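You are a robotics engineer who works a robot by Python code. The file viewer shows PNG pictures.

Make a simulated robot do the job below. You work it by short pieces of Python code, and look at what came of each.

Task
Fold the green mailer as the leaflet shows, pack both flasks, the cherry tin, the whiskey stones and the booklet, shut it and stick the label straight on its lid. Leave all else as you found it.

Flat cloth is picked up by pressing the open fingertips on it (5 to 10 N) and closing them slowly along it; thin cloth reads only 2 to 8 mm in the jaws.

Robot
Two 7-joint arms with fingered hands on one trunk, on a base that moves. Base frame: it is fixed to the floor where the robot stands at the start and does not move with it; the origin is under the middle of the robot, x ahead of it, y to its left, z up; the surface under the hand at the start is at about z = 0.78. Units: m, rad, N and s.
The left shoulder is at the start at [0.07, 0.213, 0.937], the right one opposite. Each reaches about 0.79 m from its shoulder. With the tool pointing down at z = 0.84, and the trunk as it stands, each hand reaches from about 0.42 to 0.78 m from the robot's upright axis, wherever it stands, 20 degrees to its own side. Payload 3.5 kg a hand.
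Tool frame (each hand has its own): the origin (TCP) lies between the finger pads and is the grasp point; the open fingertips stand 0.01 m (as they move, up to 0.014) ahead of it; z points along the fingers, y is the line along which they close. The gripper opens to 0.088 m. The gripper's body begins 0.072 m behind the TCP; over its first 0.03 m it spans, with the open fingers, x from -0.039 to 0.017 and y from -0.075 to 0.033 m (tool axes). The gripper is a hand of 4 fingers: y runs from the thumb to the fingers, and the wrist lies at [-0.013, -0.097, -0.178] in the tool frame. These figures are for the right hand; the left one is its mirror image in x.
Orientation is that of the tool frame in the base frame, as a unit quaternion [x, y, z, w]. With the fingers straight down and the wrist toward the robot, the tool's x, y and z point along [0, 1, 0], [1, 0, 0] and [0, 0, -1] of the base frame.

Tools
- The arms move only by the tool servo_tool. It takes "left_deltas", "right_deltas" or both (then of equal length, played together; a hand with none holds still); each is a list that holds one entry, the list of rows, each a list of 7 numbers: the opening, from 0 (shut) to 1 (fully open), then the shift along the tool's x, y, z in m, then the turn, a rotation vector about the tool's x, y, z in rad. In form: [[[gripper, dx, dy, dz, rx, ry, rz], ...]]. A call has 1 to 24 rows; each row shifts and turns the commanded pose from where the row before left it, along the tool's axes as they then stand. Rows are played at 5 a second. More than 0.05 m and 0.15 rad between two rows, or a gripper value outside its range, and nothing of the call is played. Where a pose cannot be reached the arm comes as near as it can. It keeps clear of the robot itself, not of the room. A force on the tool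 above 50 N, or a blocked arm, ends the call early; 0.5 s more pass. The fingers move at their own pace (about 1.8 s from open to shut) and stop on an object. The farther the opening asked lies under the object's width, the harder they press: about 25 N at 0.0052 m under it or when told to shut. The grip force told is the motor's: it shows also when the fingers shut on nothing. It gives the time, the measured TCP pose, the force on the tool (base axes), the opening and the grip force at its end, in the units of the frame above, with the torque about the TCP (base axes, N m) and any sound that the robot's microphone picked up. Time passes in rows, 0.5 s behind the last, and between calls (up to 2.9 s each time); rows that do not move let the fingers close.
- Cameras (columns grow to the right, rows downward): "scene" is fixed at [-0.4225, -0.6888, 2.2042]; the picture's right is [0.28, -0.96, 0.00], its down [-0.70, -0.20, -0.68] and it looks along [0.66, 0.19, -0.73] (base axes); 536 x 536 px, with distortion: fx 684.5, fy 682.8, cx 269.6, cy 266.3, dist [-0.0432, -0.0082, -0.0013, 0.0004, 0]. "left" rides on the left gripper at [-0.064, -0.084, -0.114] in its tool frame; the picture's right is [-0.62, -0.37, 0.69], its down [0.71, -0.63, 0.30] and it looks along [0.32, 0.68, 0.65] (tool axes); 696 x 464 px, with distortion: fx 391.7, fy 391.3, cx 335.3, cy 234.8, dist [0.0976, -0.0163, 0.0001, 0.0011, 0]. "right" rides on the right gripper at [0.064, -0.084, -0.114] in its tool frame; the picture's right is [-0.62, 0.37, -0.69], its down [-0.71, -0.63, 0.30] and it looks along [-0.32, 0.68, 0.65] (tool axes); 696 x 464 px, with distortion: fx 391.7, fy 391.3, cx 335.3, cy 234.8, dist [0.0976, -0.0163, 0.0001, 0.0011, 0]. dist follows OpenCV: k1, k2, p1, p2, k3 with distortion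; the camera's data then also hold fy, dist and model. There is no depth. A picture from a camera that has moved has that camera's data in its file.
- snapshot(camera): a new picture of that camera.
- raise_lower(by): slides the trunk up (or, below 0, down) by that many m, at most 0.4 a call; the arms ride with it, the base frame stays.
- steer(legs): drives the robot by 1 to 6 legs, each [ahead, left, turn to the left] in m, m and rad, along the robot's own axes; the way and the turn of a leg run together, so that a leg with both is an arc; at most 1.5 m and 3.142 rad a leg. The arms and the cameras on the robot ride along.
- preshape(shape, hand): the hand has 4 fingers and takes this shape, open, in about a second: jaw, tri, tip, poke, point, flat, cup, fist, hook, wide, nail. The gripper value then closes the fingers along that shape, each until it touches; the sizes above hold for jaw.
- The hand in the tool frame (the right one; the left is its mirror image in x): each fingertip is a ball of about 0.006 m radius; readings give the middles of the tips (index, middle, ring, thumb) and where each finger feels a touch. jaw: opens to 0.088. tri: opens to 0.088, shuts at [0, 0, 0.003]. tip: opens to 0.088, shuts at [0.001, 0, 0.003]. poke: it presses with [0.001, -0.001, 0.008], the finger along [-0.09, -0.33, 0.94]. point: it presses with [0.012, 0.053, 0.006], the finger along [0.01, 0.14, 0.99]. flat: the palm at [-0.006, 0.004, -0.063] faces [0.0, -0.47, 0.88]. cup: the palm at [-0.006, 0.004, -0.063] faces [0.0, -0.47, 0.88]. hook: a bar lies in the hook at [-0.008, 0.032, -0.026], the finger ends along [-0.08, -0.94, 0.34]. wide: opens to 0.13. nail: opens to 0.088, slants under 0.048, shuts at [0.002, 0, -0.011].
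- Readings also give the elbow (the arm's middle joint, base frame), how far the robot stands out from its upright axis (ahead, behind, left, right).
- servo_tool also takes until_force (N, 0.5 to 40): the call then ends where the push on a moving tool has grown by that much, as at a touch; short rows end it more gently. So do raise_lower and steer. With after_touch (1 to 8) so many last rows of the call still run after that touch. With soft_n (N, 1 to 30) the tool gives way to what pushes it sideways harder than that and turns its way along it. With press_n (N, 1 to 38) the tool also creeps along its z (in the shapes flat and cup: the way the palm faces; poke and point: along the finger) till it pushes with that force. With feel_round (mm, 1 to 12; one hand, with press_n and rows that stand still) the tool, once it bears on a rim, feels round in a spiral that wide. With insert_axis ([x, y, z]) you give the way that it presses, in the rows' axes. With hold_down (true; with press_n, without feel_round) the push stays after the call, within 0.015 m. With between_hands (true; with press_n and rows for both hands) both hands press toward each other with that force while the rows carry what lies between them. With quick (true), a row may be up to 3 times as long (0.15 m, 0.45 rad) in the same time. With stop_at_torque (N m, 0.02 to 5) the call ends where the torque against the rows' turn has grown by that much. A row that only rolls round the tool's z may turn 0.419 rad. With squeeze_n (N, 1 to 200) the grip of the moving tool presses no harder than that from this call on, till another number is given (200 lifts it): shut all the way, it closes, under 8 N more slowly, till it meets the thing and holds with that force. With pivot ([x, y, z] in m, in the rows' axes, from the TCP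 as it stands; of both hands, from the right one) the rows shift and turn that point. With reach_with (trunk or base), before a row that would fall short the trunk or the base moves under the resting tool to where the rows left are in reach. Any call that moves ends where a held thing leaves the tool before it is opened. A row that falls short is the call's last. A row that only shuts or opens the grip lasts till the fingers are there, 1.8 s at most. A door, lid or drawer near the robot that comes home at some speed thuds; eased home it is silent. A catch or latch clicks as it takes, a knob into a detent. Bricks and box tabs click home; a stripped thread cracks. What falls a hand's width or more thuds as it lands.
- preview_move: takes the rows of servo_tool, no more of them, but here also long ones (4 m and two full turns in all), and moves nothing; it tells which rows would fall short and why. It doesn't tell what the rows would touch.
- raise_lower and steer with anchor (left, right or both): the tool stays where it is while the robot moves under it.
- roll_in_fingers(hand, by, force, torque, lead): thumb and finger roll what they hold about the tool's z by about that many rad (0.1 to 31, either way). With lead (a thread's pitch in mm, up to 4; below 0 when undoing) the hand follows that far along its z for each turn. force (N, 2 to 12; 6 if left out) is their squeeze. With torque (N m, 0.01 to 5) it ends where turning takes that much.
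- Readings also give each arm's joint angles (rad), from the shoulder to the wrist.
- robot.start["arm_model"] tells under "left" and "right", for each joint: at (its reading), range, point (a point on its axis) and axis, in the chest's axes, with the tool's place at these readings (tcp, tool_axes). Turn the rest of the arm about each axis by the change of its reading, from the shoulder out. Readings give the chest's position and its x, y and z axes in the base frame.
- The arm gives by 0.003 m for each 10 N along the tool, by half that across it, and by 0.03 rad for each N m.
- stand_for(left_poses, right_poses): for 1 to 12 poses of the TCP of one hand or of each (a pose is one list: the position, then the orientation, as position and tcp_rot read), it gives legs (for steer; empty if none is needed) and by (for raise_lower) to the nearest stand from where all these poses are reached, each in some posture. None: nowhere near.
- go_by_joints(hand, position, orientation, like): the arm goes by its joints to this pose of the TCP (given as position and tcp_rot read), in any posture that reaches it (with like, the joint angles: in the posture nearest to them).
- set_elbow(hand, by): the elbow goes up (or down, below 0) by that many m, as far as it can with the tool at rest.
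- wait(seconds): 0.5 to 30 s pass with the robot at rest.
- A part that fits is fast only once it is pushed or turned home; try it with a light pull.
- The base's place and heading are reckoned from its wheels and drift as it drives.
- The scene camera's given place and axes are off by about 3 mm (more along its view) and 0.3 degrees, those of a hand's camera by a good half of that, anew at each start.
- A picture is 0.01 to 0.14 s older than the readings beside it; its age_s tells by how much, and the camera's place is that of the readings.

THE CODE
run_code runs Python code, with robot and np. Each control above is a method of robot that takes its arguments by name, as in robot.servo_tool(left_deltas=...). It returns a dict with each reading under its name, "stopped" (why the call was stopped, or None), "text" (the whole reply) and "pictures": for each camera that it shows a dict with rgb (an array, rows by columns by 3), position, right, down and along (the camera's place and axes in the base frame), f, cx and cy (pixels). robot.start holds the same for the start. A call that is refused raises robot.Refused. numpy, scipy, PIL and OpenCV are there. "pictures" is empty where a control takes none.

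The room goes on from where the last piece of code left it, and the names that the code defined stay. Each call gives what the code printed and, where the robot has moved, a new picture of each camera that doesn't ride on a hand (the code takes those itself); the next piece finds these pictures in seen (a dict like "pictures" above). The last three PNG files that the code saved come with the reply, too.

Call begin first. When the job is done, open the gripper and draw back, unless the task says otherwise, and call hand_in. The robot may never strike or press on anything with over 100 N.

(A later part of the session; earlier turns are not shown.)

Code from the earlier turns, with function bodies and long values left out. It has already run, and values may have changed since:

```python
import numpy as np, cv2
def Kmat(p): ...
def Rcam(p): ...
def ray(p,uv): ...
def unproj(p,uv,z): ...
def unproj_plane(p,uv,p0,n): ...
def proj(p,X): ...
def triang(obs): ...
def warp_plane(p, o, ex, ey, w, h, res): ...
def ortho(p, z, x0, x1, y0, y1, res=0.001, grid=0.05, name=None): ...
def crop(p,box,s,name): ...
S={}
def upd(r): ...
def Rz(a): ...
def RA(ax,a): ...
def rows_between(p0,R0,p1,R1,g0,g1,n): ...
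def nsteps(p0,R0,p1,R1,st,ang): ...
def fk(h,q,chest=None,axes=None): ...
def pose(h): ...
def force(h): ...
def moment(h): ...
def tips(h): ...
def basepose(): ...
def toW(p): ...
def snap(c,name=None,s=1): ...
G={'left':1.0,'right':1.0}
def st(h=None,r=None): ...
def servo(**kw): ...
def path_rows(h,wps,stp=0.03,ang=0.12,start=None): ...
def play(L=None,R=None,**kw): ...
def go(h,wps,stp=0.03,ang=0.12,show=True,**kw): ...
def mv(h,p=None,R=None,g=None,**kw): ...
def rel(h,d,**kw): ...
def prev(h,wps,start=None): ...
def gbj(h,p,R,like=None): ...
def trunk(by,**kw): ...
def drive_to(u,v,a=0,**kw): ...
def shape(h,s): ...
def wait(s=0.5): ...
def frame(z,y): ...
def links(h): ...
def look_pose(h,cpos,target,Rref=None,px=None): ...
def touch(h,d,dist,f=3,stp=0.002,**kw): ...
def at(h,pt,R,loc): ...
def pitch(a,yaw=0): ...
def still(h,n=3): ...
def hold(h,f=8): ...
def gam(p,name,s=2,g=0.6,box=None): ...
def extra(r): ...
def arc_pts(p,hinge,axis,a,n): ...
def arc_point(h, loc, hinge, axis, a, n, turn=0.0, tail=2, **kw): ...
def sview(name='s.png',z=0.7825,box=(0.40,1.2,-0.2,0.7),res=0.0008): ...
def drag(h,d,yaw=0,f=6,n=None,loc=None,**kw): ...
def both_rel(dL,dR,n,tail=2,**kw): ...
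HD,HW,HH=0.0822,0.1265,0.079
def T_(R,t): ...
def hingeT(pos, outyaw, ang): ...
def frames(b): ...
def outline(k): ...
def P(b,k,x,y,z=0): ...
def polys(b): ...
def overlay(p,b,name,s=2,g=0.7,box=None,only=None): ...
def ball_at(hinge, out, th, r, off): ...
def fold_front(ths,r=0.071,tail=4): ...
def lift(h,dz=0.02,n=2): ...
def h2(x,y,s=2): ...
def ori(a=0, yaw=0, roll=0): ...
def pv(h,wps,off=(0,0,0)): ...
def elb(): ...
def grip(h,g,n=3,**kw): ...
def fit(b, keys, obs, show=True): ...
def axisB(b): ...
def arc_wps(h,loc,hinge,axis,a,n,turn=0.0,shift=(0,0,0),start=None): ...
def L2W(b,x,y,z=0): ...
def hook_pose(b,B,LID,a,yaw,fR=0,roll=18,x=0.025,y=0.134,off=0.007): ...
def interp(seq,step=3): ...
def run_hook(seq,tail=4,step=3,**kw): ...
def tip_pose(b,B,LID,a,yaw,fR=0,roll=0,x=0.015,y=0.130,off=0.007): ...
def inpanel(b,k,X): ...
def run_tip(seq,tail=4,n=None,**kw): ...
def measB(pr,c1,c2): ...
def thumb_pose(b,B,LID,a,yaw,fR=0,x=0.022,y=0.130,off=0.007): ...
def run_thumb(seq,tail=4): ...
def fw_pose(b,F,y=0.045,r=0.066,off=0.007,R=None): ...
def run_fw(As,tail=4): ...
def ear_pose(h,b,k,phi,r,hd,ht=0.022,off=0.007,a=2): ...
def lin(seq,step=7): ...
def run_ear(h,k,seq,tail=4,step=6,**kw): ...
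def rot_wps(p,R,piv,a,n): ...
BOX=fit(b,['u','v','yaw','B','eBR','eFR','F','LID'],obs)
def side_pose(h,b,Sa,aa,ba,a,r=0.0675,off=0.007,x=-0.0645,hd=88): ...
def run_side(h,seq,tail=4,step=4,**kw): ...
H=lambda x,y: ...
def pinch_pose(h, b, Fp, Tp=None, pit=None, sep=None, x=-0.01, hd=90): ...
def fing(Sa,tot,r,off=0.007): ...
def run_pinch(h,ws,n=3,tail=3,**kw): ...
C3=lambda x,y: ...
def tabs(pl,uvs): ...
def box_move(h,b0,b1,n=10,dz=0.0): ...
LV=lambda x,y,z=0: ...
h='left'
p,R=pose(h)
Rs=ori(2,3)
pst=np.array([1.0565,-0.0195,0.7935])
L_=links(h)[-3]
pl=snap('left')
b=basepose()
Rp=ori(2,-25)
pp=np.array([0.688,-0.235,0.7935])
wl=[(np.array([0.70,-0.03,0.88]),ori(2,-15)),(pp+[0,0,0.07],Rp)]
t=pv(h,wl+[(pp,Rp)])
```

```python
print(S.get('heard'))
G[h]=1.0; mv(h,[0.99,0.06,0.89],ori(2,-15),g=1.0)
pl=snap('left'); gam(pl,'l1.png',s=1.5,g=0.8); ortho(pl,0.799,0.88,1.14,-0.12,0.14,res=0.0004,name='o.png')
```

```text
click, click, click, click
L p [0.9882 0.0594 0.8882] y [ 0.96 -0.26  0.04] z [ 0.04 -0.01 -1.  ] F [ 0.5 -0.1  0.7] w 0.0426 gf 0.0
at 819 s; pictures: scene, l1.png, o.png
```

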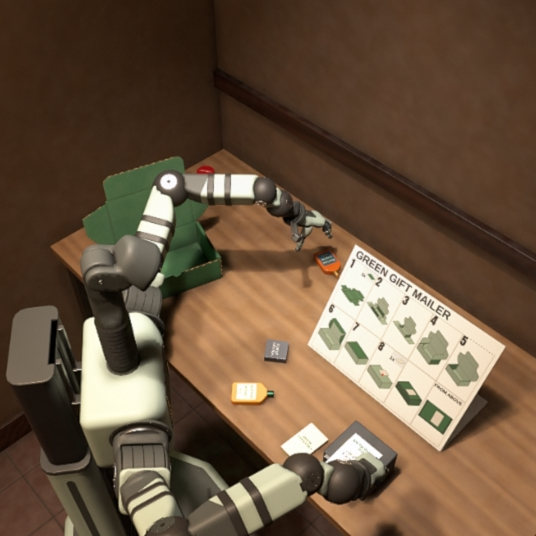

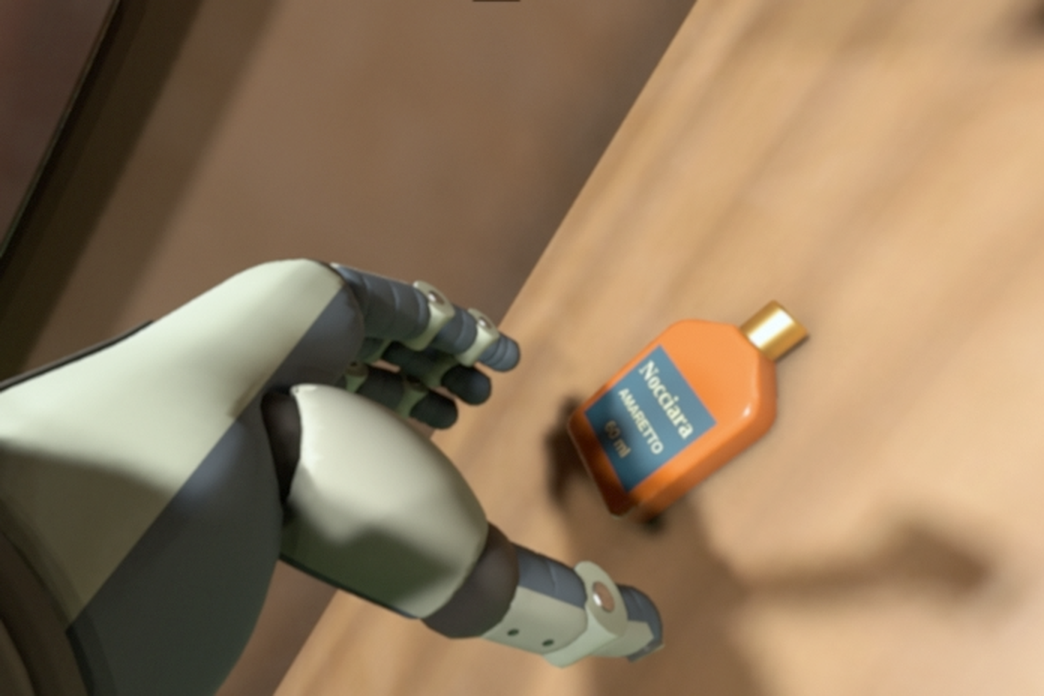

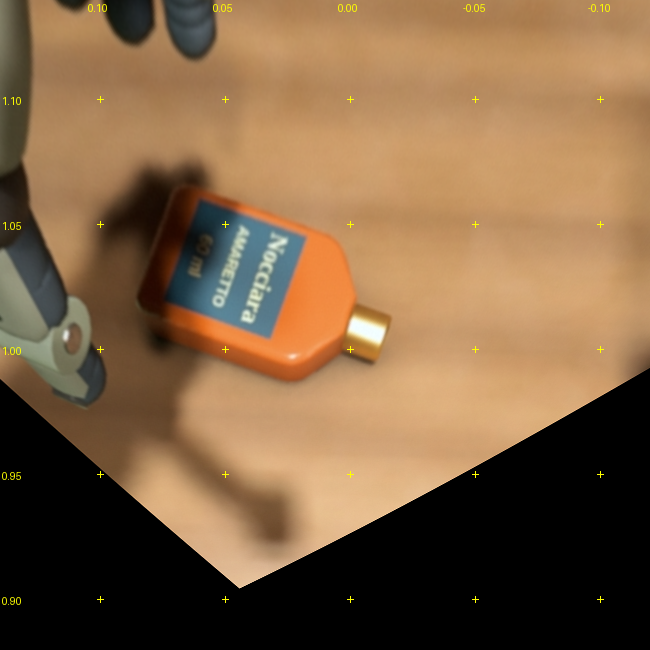

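```python
def pick(h,c,hd,g=0.88,sq=7,z0=0.781,pit=0,name='l0.png',lat=0.0):
    R=ori(pit,hd); p=np.array([c[0],c[1],z0+0.016])+R.apply([lat,0,0])
    t=pv(h,[(p+[0,0,0.03],R),(p-[0,0,0.008],R)]); assert t.startswith('every'),t
    mv(h,p+[0,0,0.028],R,g=g,show=False); mv(h,p+[0,0,0.024],R,show=False)
    mv(h,p,R,stp=0.008,show=False); mv(h,p,R,show=False)
    touch(h,[0,0,-1],0.012,1.5,0.001)
    print(tips(h))
    gam(snap(h),name,s=1.2,g=0.75)
    grip(h,0.0,n=3,squeeze_n=sq); print(tips(h))
pick(h,(1.0305,0.0415),-19)
rel(h,[0,0,0.02],stp=0.005); wait(1.0); st(h)
pl=snap('left'); gam(pl,'l1.png',s=1.2,g=0.75)
```

```text
STOPPED: stopped in row 10 (left hand): the force on the tool changed by as much as was asked; the commanded pose now lies on the
   L touch M[1.077 0.037 0.78 ]
L p [1.03   0.0415 0.7899] y [ 0.95 -0.32  0.  ] z [ 0.   -0.01 -1.  ] F [ 0.7  0.3 -0.2] w 0.0783 gf 0.2
[[1.0713 0.022  0.7863]
 [1.0754 0.0354 0.7859]
 [1.081  0.0487 0.7891]
 [0.9867 0.0563 0.787 ]]
   L mF [ 0.22 -0.23  1.02] | L touch I[1.05  0.029 0.788] M[1.057 0.042 0.785] T[0.999 0.052 0.787] | R mF [ 0.04 -0.06 -0.13]
L p [1.0298 0.0414 0.7902] y [ 0.94 -0.33  0.  ] z [ 0.   -0.01 -1.  ] F [ 0.2 -0.3  0.4] w 0.0546 gf 6.3
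[[1.0546 0.0276 0.7873]
 [1.0592 0.0413 0.7871]
 [1.0648 0.0532 0.7905]
 [0.9953 0.0534 0.7876]]
   L touch I[1.051 0.03  0.806] M[1.055 0.043 0.806] T[1.    0.052 0.806]
L p [1.0309 0.0416 0.8092] y [ 0.94 -0.33  0.  ] z [ 0.   -0.01 -1.  ] F [-0.6  0.2 -0.1] w 0.0529 gf 7.5
   L mF [-0.25  0.03 -0.62] | L touch I[1.051 0.03  0.805] M[1.056 0.043 0.805] T[0.999 0.053 0.805] | R mF [-0.07  0.27  0.08]
L p [1.0309 0.0417 0.8088] y [ 0.94 -0.33  0.  ] z [ 0.   -0.01 -1.  ] F [ 0.9 -0.4 -1.1] w 0.0529 gf 7.4
at 830 s; pictures: scene, l0.png, l1.png
```

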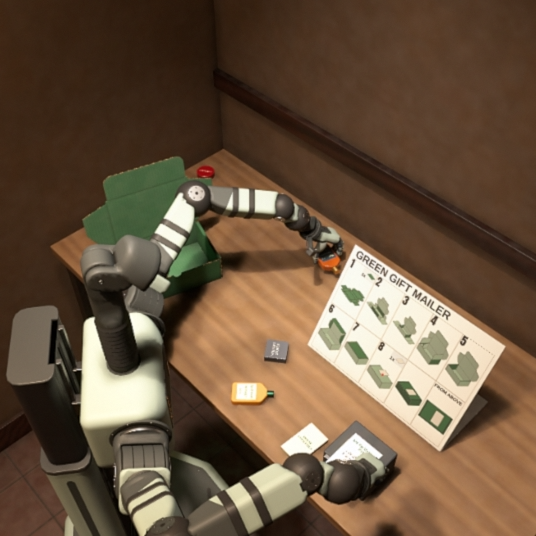

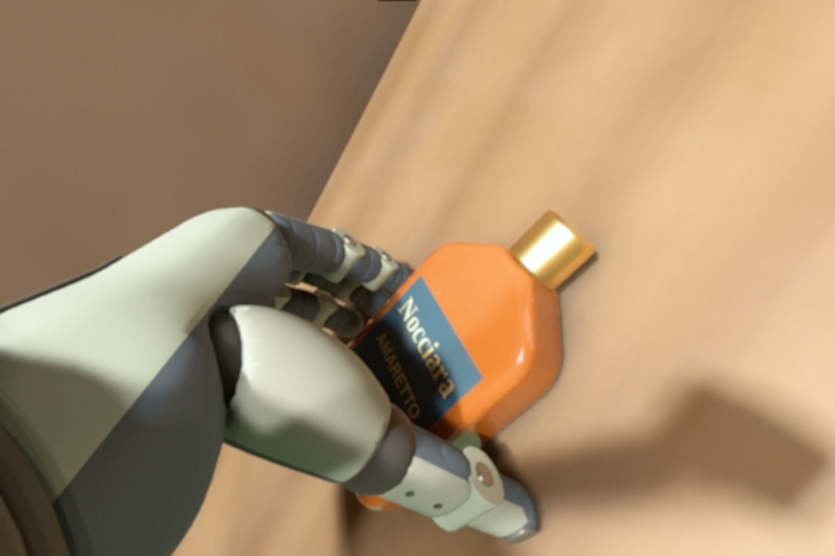

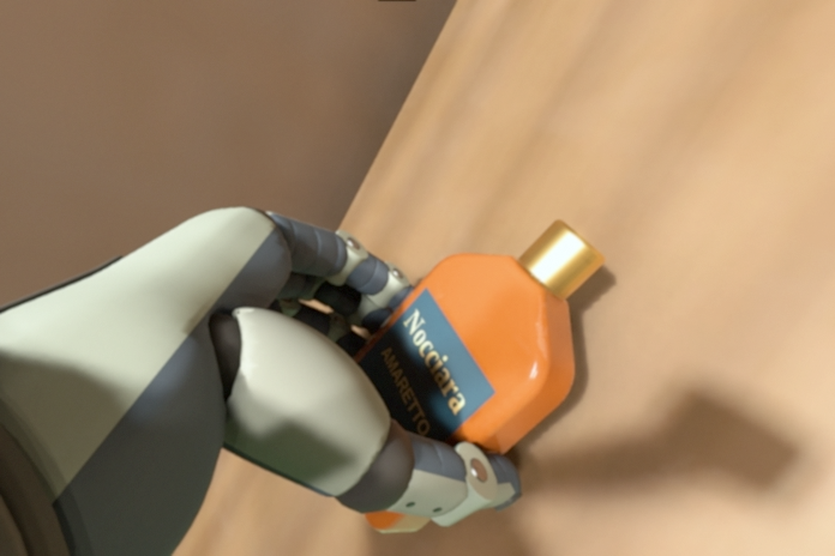

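```python
wait(4); st(h); pl2=snap('left'); print('diff',np.abs(pl2['rgb'][150:440,300:520].astype(int)-pl['rgb'][150:440,300:520]).mean())
b=basepose(); r=drive_to(b[0]-0.26,b[1]-0.005,b[2]); st(h); elb()
assert not r['stopped']
Rp=ori(0,-15); pp=np.array([0.688,-0.235,0.7905])
wl=[(np.array([0.70,0.01,0.835]),Rp),(pp+[0,0,0.045],Rp)]
t=pv(h,wl+[(pp,Rp)]); print(t)
pl=snap('left'); gam(pl,'l1.png',s=1.2,g=0.75)
```

```text
L mF [ 0.04 -0.01 -0.88] | L touch I[1.051 0.03  0.806] M[1.055 0.042 0.807] T[1.    0.053 0.806] | R mF [-0.   -0.04 -0.02]
L p [1.0309 0.0417 0.8088] y [ 0.94 -0.33  0.  ] z [ 0.   -0.01 -1.  ] F [-0.9  0.2 -0.2] w 0.0529 gf 7.0
diff 5.077998955067921
   L touch I[0.793 0.016 0.807] M[0.798 0.03  0.806] T[0.742 0.041 0.807]
base [  0.0235   0.0009 -36.0777]
L p [0.7736 0.0288 0.8098] y [ 0.94 -0.34  0.  ] z [-0.   -0.01 -1.  ] F [-0.   0.2 -1.3] w 0.0519 gf 7.8
elbows [0.467 0.224 1.099] [-0.125 -0.431  1.181]
every row is in reach
at 836 s; pictures: scene, l1.png
```

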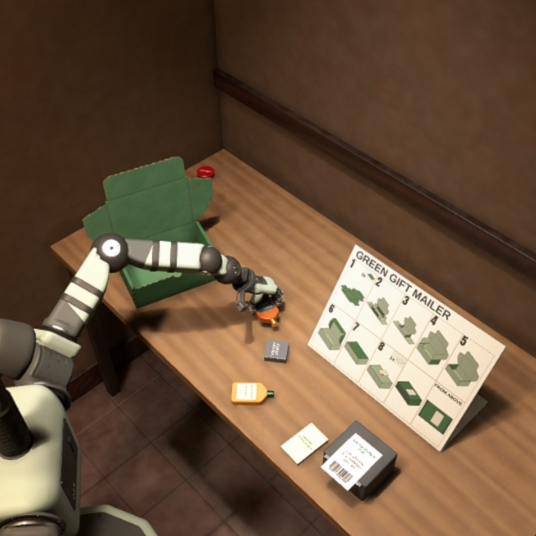

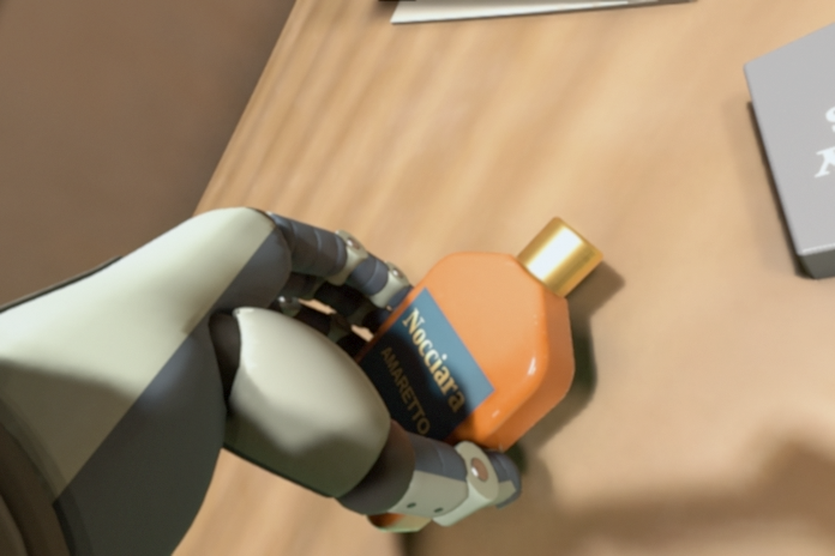

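```python
Rp=ori(0,-5); pp=np.array([0.69,-0.225,0.7905])
wl=[(pose(h)[0]+[0,0,0.022],None),(np.array([0.70,0.01,0.832]),Rp),(pp+[0,0,0.042],Rp)]
r=go(h,wl,stp=0.015); assert not r['stopped']
mv(h,pp+[0,0,0.010],Rp,stp=0.008); elb()
r=mv(h,pp-[0,0,0.004],Rp,stp=0.0015,until_force=1.5)
rel(h,[0,0,0.001],show=False); grip(h,0.85,n=2); rel(h,[-0.01,0,0.10])
pl=snap('left'); gam(pl,'l1.png',s=1.2,g=0.8)
```

```text
L touch I[ 0.715 -0.232  0.826] M[ 0.715 -0.218  0.825] R[ 0.716 -0.205  0.829] T[ 0.66  -0.222  0.826]
L p [ 0.6922 -0.2252  0.8286] y [ 1.   -0.09  0.  ] z [ 0.  0. -1.] F [-0.6  0.6 -1.5] w 0.0512 gf 6.5
   L touch I[ 0.712 -0.231  0.8  ] M[ 0.714 -0.217  0.798] R[ 0.714 -0.202  0.802] T[ 0.657 -0.219  0.8  ]
L p [ 0.69   -0.2232  0.8029] y [ 1.   -0.08  0.  ] z [ 0.  0. -1.] F [-0.4  0.1 -1.3] w 0.0513 gf 7.0
elbows [ 0.449 -0.004  1.099] [-0.124 -0.428  1.181]
  STOPPED: stopped in row 11 (left hand): the force on the tool changed by as much as was asked; the commanded pose now lies on the
   L touch I[ 0.714 -0.234  0.787] M[ 0.714 -0.22   0.787] R[ 0.714 -0.206  0.789] T[ 0.658 -0.225  0.786]
L p [ 0.6906 -0.2274  0.7894] y [ 1.   -0.08  0.  ] z [ 0.  0. -1.] F [-0.1  0.4 -0.2] w 0.0513 gf 7.3
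   L touch I[ 0.713 -0.235  0.788] M[ 0.714 -0.219  0.789] R[ 0.716 -0.206  0.792] T[ 0.658 -0.223  0.789]
   L mF [ 0.04 -0.09 -0.39] | R mF [0.02 0.03 0.04]
L p [ 0.6898 -0.2274  0.7908] y [ 1.   -0.08  0.  ] z [ 0.  0. -1.] F [ 0.5 -0.1 -0.1] w 0.0744 gf 0.0
L p [ 0.6793 -0.2272  0.8923] y [ 1.   -0.08  0.  ] z [ 0.  0. -1.] F [ 0.8 -0.3 -0.6] w 0.0739 gf 0.1
at 850 s; pictures: scene, l1.png
```

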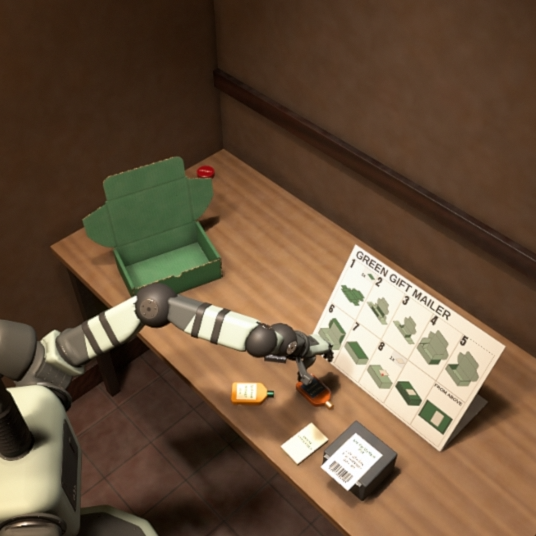

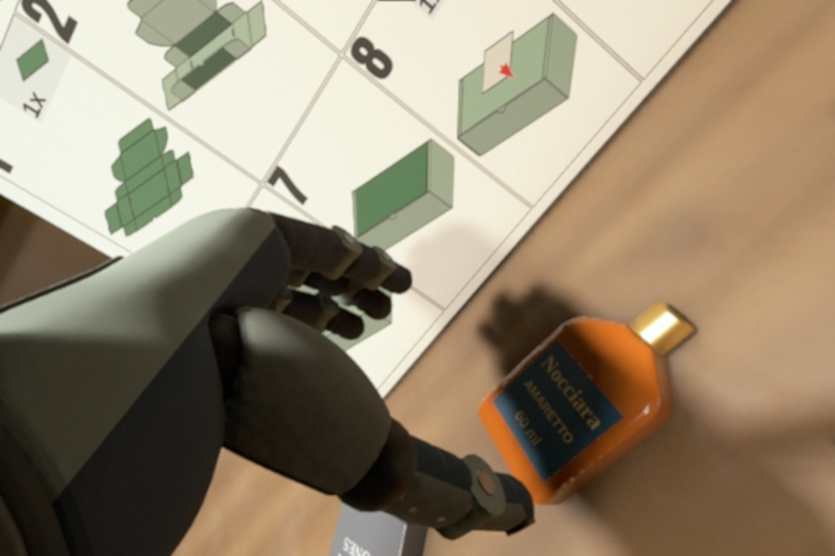

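```python
def inrobot(x,y,z): b=basepose(); return np.array([b[0],b[1],0])+Rz(b[2]).apply([x,y,z])
b=basepose()
wl=[(pose(h)[0]+[-0.05,0.02,0.07],None),(inrobot(0.52,0.12,0.98),ori(0,b[2]-20))]
t=pv(h,[(w[0],w[1] if w[1] is not None else pose(h)[1]) for w in wl]); print(t); assert t.startswith('every')
go(h,wl); elb()
drive_to(0.03,0.08,10); st(); elb()
pl=snap('left'); overlay(pl,BOX,'l1.png',s=1.5); ps=snap('scene'); overlay(ps,BOX,'s.png',s=4,box=(60,130,260,330))
```

```text
every row is in reach
L p [ 0.5141 -0.2047  0.9789] y [ 0.56 -0.83  0.01] z [-0.   -0.01 -1.  ] F [ 0.8 -0.5  0. ] w 0.0739 gf 0.0
elbows [0.415 0.149 1.209] [-0.119 -0.431  1.181]
base [ 0.0308  0.0811 10.3892]
L p [0.5165 0.2943 0.9794] y [ 0.99 -0.17  0.01] z [ 0. -0. -1.] F [-0.   0.4 -1.2] w 0.0739 gf 0.0
R p [ 0.5523 -0.1176  0.9804] y [ 0.66  0.75 -0.  ] z [-0.  0. -1.] F [-0.8  0.5 -1. ] w 0.0391 gf 0.2
elbows [0.188 0.468 1.21 ] [ 0.239 -0.323  1.184]
at 856 s; pictures: scene, l1.png, s.png
```

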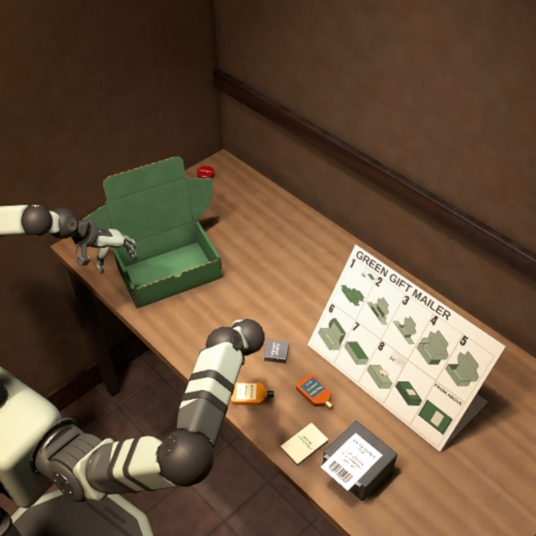

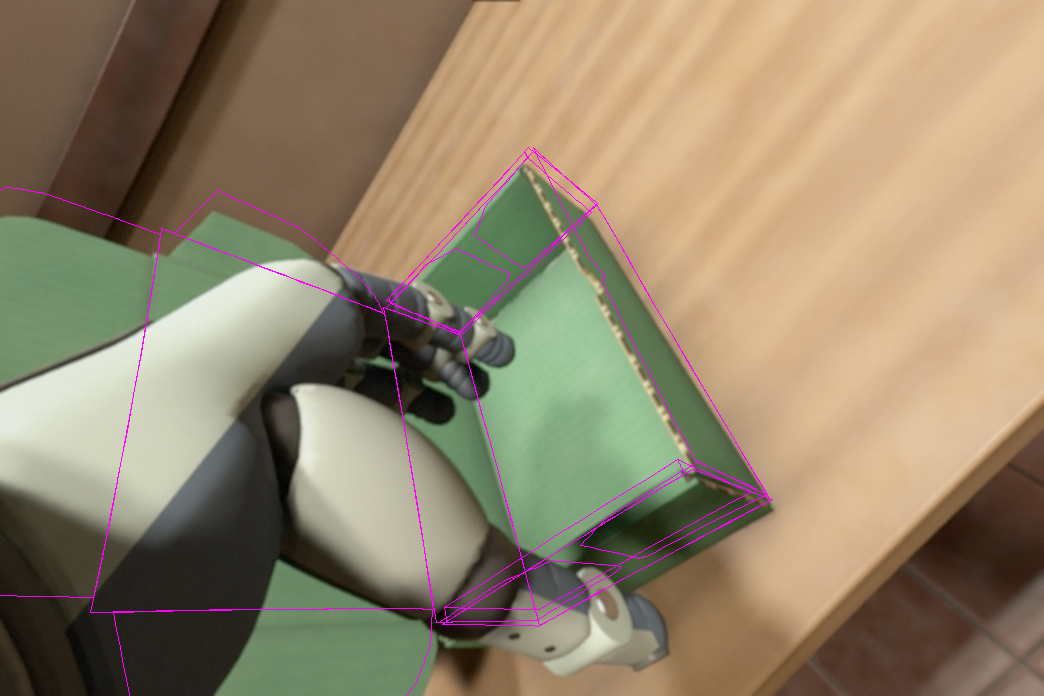

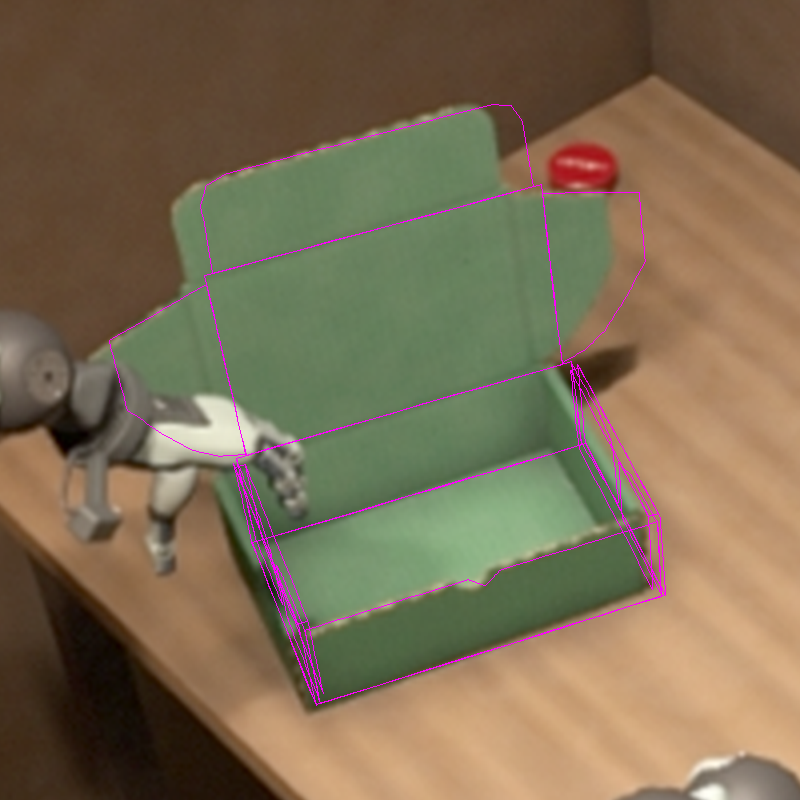

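```python
obs=[(pl,'base',(-0.083,0.1275),H(774,509)),(pl,'F',(HH,-0.1235),H(694,477)),(pl,'F',(HH,0.1235),H(526,167)),(pl,'F',(HH-0.011,0),H(600,291)),(pl,'fR',(0.07,0.129),H(213,212)),(pl,'LID',(0.160,-0.1165),H(152,257))]
b1=fit(BOX,['u','v','yaw','F','LID'],obs); BOX.update(b1)
overlay(pl,BOX,'l1.png',s=1.5)
Rg=ori(0,-90+BOX['yaw']); pg=L2W(BOX,-0.01,0.1235,0.055)
T4=dict(BOX,u=0.675,v=0.165,yaw=22)
t=pv(h,[(pg+[0,0,0.07],Rg),(pg,Rg)]); print(t); assert t.startswith('every')
go(h,[(pg+LV(-0.02,0,0.08),Rg,0.5),(pg+[0,0,0.05],Rg)]); mv(h,pg+[0,0,0.045],Rg); mv(h,pg,Rg,stp=0.01,until_force=2)
pl=snap('left'); overlay(pl,BOX,'l0.png',s=1.5)
print(pv(h,box_move(h,BOX,T4,n=5)))
```

```text
{'u': 0.6843, 'v': 0.337, 'yaw': 71.533, 'F': 89.4613, 'LID': -0.2081} res [ 1.9  2.3 -0.8 -0.5 -1.3 -2.4 -0.6 -0.4 -3.5  0.7 -0.8 -2.1]
every row is in reach
L p [0.5659 0.3664 0.8869] y [ 0.95 -0.31 -0.  ] z [-0. -0. -1.] F [ 0.4  0.  -0.3] w 0.044 gf 0.1
L p [0.5624 0.367  0.8807] y [ 0.95 -0.32 -0.  ] z [ 0.    0.01 -1.  ] F [-0.3 -0.4 -0.4] w 0.0441 gf 0.1
L p [0.5636 0.3678 0.8387] y [ 0.95 -0.32  0.  ] z [-0.   -0.01 -1.  ] F [0.4 0.3 0.5] w 0.0441 gf 0.0
every row is in reach
at 860 s; pictures: scene, l1.png, l0.png
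```

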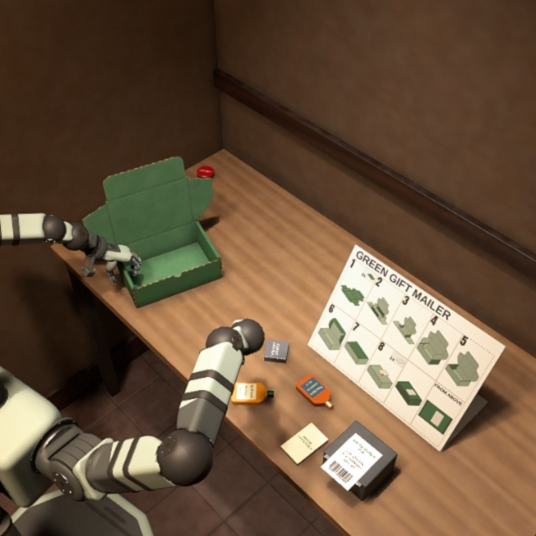

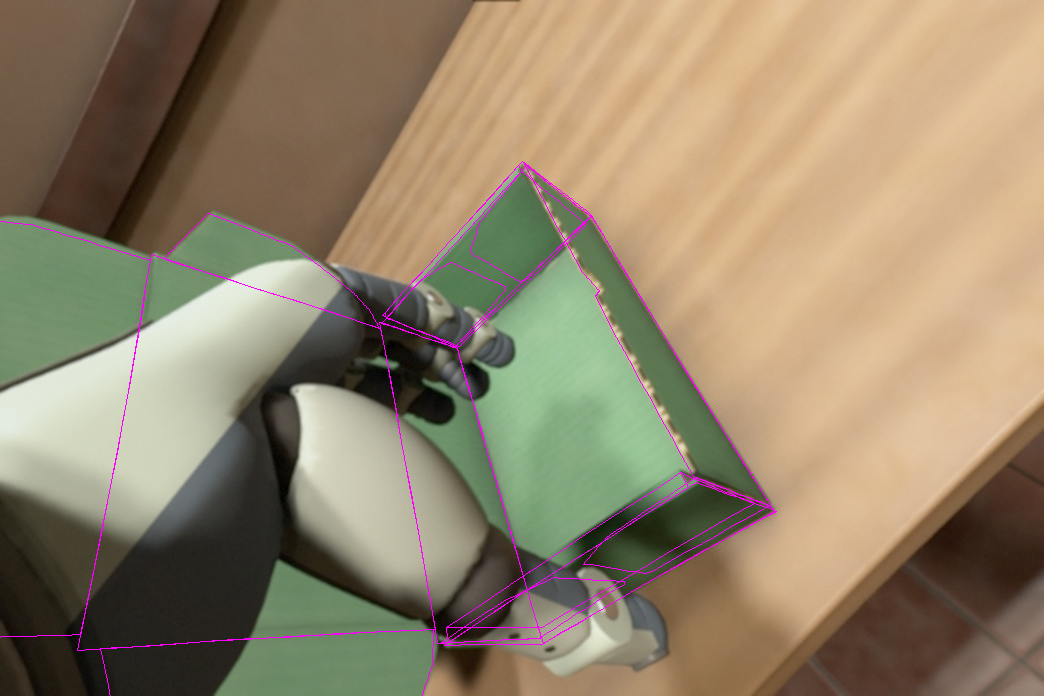

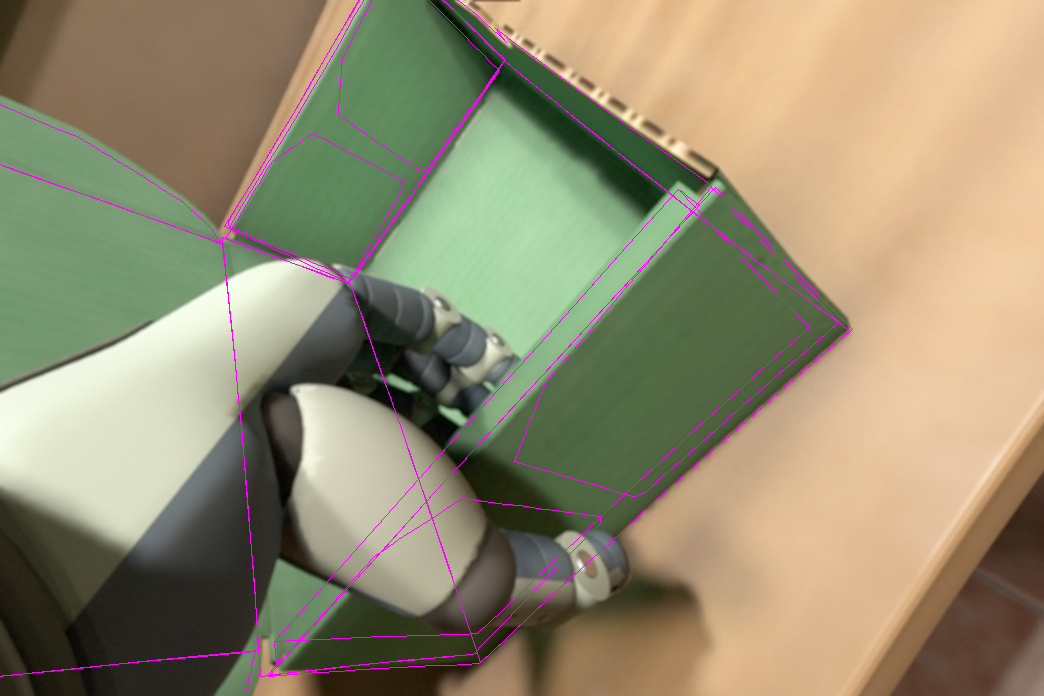

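```python
grip(h,0.0,n=3,squeeze_n=11)
rel(h,[0,0,0.002])
go(h,[w+(None,1) for w in box_move(h,BOX,T4,n=22)]); rel(h,[0,0,-0.002]); elb()
BOX.update(T4)
grip(h,0.4,n=2)
p,R=pose(h); go(h,[(p+[0,0,0.055],R),(p+LV(-0.09,0.04,0.12),R)])
pl=snap('left'); overlay(pl,BOX,'l1.png',s=1.5); pr=snap('right'); overlay(pr,BOX,'r1.png',s=1.5)
```

```text
L mF [ 0.03 -0.07  0.  ] | L touch I[0.564 0.362 0.835] R[0.573 0.388 0.837] T[0.557 0.37  0.835] | R mF [-0.04 -0.    0.18]
L p [0.5626 0.3676 0.8373] y [ 0.95 -0.32  0.  ] z [-0.   -0.01 -1.  ] F [ 0.6 -0.3 -0.2] w 0.0062 gf 11.0
   L touch I[0.566 0.362 0.837] M[0.57  0.376 0.839] R[0.575 0.389 0.84 ] T[0.558 0.37  0.838]
L p [0.5649 0.368  0.8408] y [ 0.95 -0.32  0.  ] z [ 0.   -0.01 -1.  ] F [ 0.4 -0.5 -1.3] w 0.0061 gf 10.7
   L touch I[0.616 0.27  0.839] R[0.641 0.284 0.842] T[0.617 0.281 0.839]
L p [0.6183 0.2758 0.8416] y [ 0.37 -0.93  0.  ] z [-0.   -0.01 -1.  ] F [ 0.6 -0.4 -0.3] w 0.0075 gf 10.9
   L touch I[0.617 0.272 0.837] R[0.642 0.283 0.839] T[0.618 0.283 0.838]
L p [0.6195 0.2761 0.8396] y [ 0.37 -0.93  0.  ] z [-0.   -0.01 -1.  ] F [-0.1  0.1 -0.6] w 0.0074 gf 10.9
elbows [0.315 0.417 1.099] [ 0.244 -0.321  1.183]
   L mF [ 0.06  0.11 -0.31] | R mF [-0.02 -0.18 -0.19]
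L p [0.6194 0.2758 0.84  ] y [ 0.37 -0.93  0.  ] z [-0.   -0.01 -1.  ] F [-0.6  0.2  0. ] w 0.036 gf 0.1
L p [0.5198 0.2795 0.962 ] y [ 0.37 -0.93  0.  ] z [-0.   -0.01 -1.  ] F [-0.6  0.1  0.5] w 0.036 gf 0.1
at 872 s; pictures: scene, l1.png, r1.png
```

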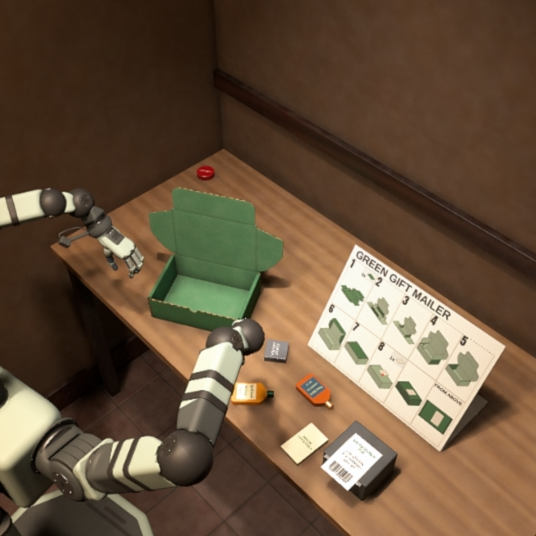

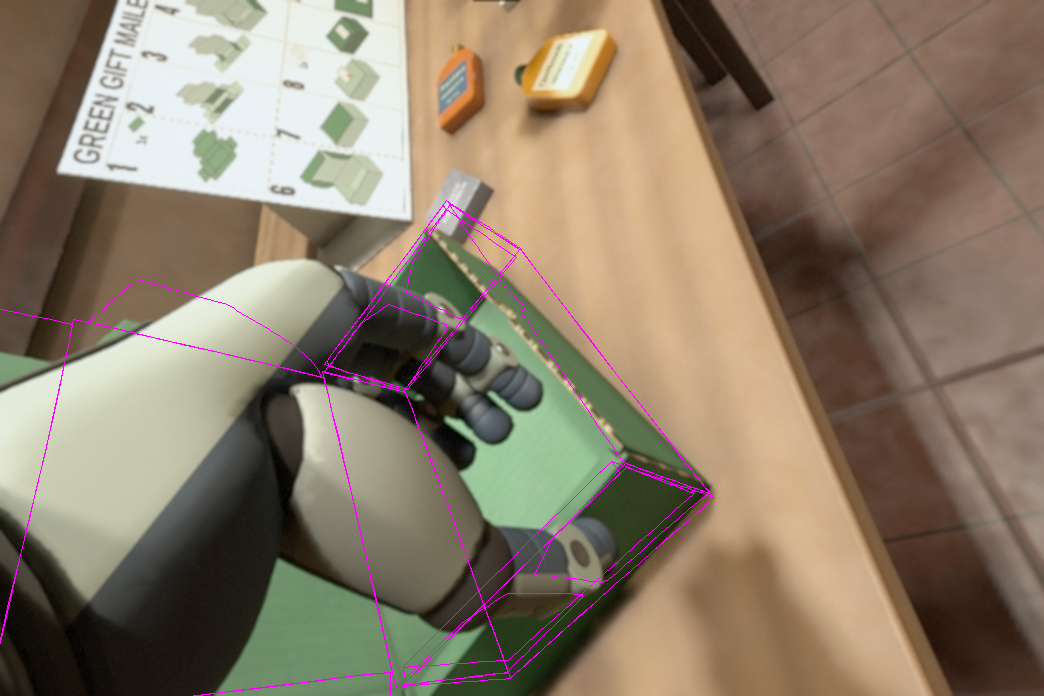

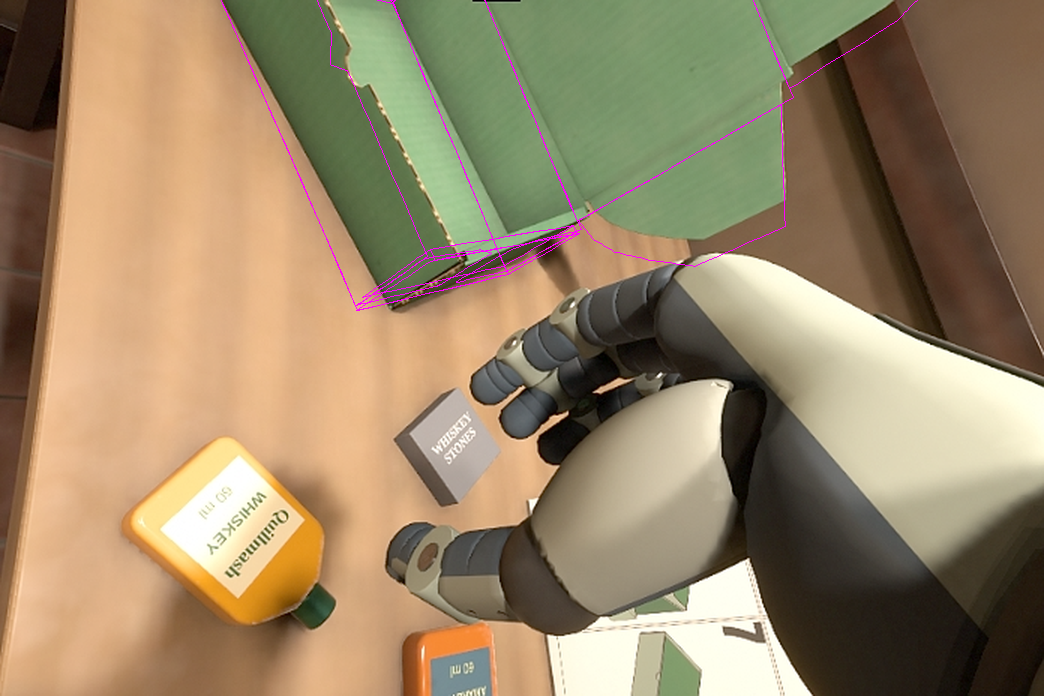

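```python
obs=[(pl,'base',(-0.083,0.1275),H(712,490)),(pl,'F',(HH,-0.1235),H(622,452)),(pl,'F',(HH,0.1235),H(432,233)),(pr,'base',(-0.083,-0.1275),H(392,309)),(pr,'F',(HH,0.1235),H(463,262)),(pr,'F',(HH-0.011,0),H(348,70)),(pr,'fR',(0.07,0.129),H(784,200)),(pr,'LID',(0.160,-0.1165),H(790,74)),(pr,'B',(HH,-0.1235),H(588,207))]
b1=fit(dict(BOX,yaw=30),['u','v','yaw','F','LID','B'],obs); BOX.update(b1)
overlay(pr,BOX,'r1.png',s=1.5)
ortho(pr,0.799,0.48,0.80,-0.26,0.02,res=0.0003,name='o.png')
```

```text
{'u': 0.6848, 'v': 0.175, 'yaw': 28.493, 'F': 88.3541, 'LID': 2.5338, 'B': 86.755} res [-0.3  0.1 -1.  -1.  -4.2 -3.  -1.  -0.9 -2.3 -4.2  1.   2.2  0.6 -0.7 -0.8 -0.7  0.1  0.8]
at 872 s; pictures: r1.png, o.png
```

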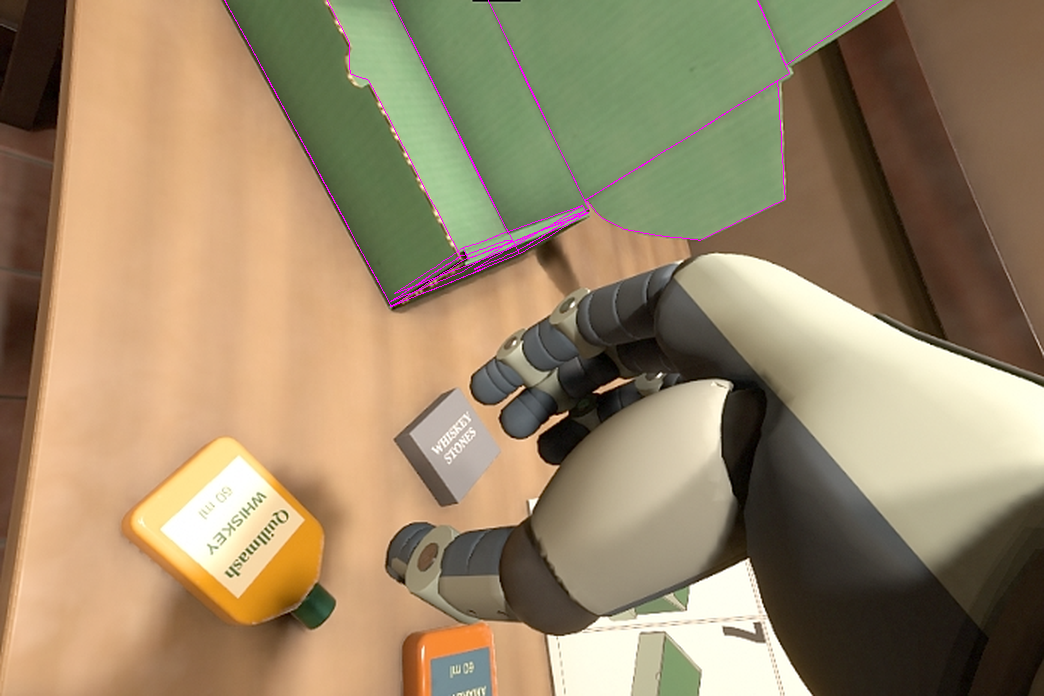

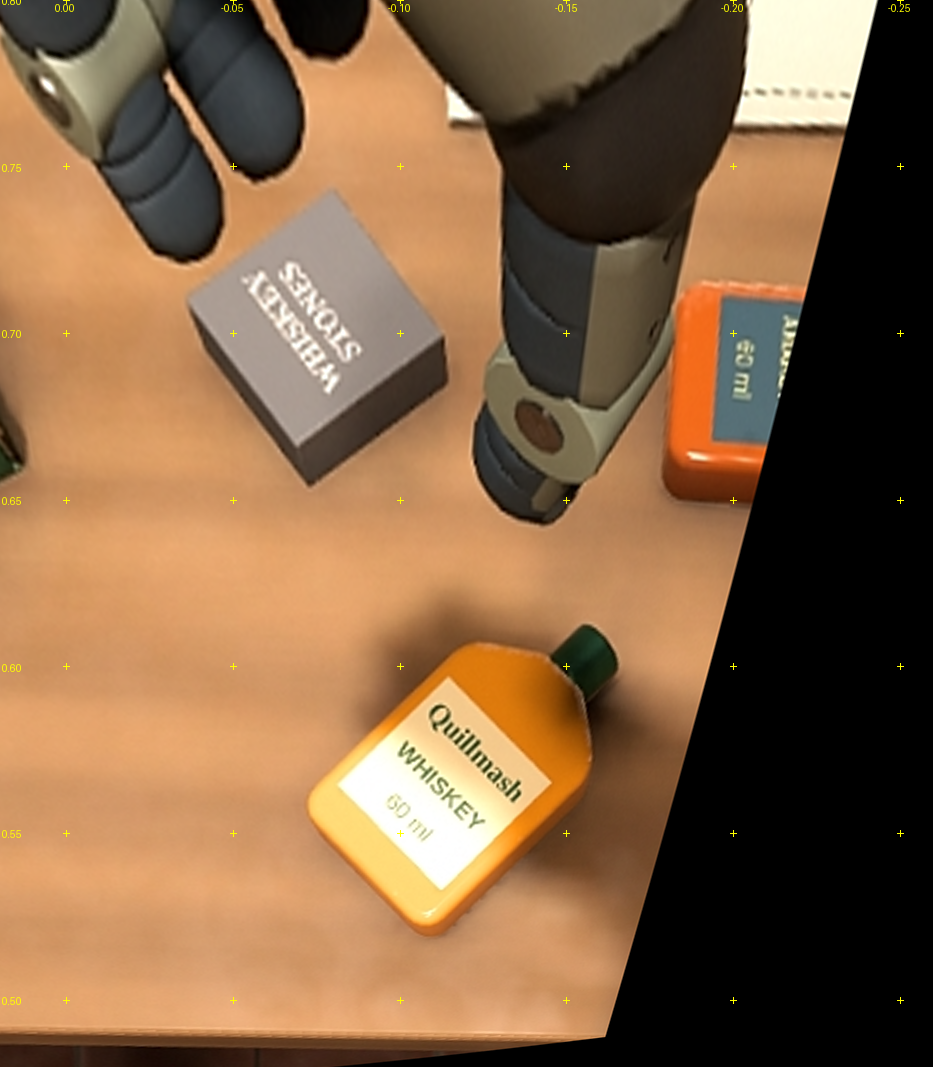

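```python
wl=[(np.array([0.46,0.34,0.99]),ori(0,-25))]
t=pv('left',wl); print(t)
if not t.startswith('every'): wl=[(np.array([0.49,0.34,0.99]),ori(0,-25))]; t=pv('left',wl); print(t); assert t.startswith('every')
go('left',wl); elb()
drive_to(0.125,0.07,10); st(); elb()
h='right'
Rb=ori(0,90+BOX['yaw']); pb=L2W(BOX,-0.016,-0.068,0.0105)
mv(h,[0.565,-0.125,0.87],ori(0,44),g=0.88)
print(pv(h,[(pb+[0,0,0.11],Rb),(pb,Rb)]))
pr=snap('right'); overlay(pr,BOX,'r1.png',s=1.2); ortho(pr,0.799,0.50,0.64,-0.2,-0.04,res=0.0003,name='o.png')
```

```text
every row is in reach
L p [0.4606 0.3382 0.9882] y [ 0.91 -0.42 -0.  ] z [-0.  0. -1.] F [ 0.1 -0.3  0.2] w 0.036 gf 0.0
elbows [0.127 0.514 1.197] [ 0.242 -0.322  1.182]
base [ 0.1264  0.0749 10.4465]
L p [0.5565 0.3269 0.9878] y [ 0.91 -0.42 -0.  ] z [-0. -0. -1.] F [0.8 0.1 0.8] w 0.036 gf 0.1
R p [ 0.6442 -0.1291  0.9798] y [ 0.66  0.75 -0.  ] z [-0.  0. -1.] F [ 0.1  0.5 -0.4] w 0.0391 gf 0.1
elbows [0.225 0.504 1.196] [ 0.337 -0.334  1.183]
R p [ 0.5659 -0.1258  0.8727] y [0.72 0.69 0.  ] z [ 0. -0. -1.] F [-0.9  0.7  0.5] w 0.0791 gf 0.1
every row is in reach
at 878 s; pictures: scene, r1.png, o.png
```

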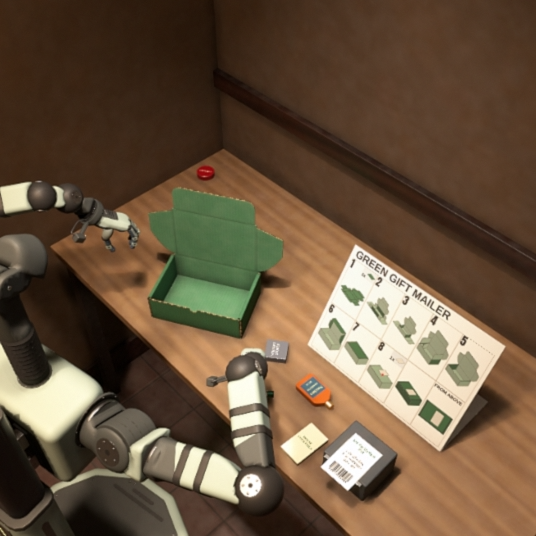

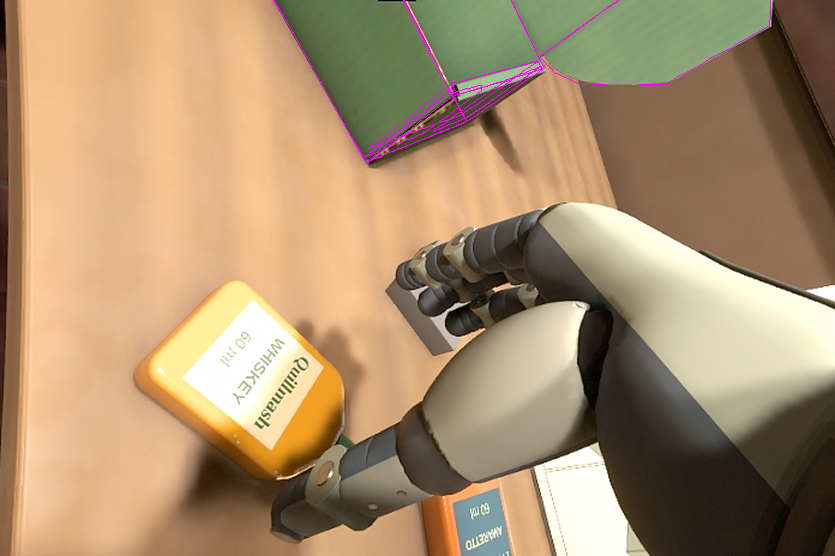

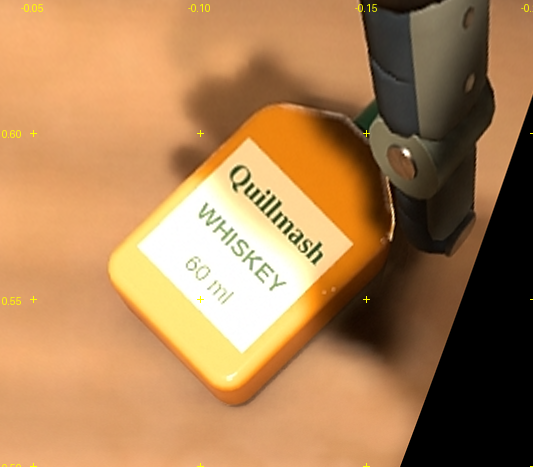

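```python
pick(h,(0.567,-0.114),44,name='r0.png')
rel(h,[0,0,0.02],stp=0.005); wait(1.0); st(h)
pr=snap('right'); gam(pr,'r1.png',s=1.2,g=0.8)
```

```text
STOPPED: stopped in row 9 (right hand): the force on the tool changed by as much as was asked; the commanded pose now lies on the
R p [ 0.5667 -0.1123  0.7888] y [0.72 0.69 0.  ] z [ 0.  0. -1.] F [-0.5  0.5  0. ] w 0.079 gf 0.0
[[ 0.5952 -0.0777  0.7852]
 [ 0.6051 -0.088   0.7854]
 [ 0.6146 -0.0974  0.7879]
 [ 0.5344 -0.1436  0.786 ]]
   L mF [-0.04 -0.07 -0.2 ] | R mF [ 0.02 -0.12  0.26] | R touch I[ 0.579 -0.093  0.784] T[ 0.543 -0.136  0.788]
R p [ 0.5668 -0.1123  0.789 ] y [0.72 0.69 0.  ] z [ 0.  0. -1.] F [ 0.1 -0.9  0.6] w 0.0562 gf 6.9
[[ 0.5824 -0.0894  0.7856]
 [ 0.5952 -0.0969  0.7856]
 [ 0.6042 -0.1075  0.7885]
 [ 0.5378 -0.14    0.7861]]
   R touch I[ 0.578 -0.092  0.806] M[ 0.588 -0.102  0.805] R[ 0.597 -0.112  0.809] T[ 0.541 -0.134  0.806]
R p [ 0.5646 -0.1121  0.8085] y [ 0.72  0.69 -0.  ] z [-0.  0. -1.] F [-0.1 -0.1 -0.1] w 0.053 gf 7.5
   L mF [0.15 0.11 0.14] | R mF [ 0.17 -0.06 -1.03] | R touch I[ 0.579 -0.092  0.805] M[ 0.588 -0.102  0.805] R[ 0.598 -0.113  0.808] T[ 0.541 -0.134  0.806]
R p [ 0.5647 -0.112   0.8083] y [ 0.72  0.69 -0.  ] z [-0.  0. -1.] F [ 0.1 -0.5 -0.3] w 0.053 gf 7.4
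at 889 s; pictures: scene, r0.png, r1.png
```

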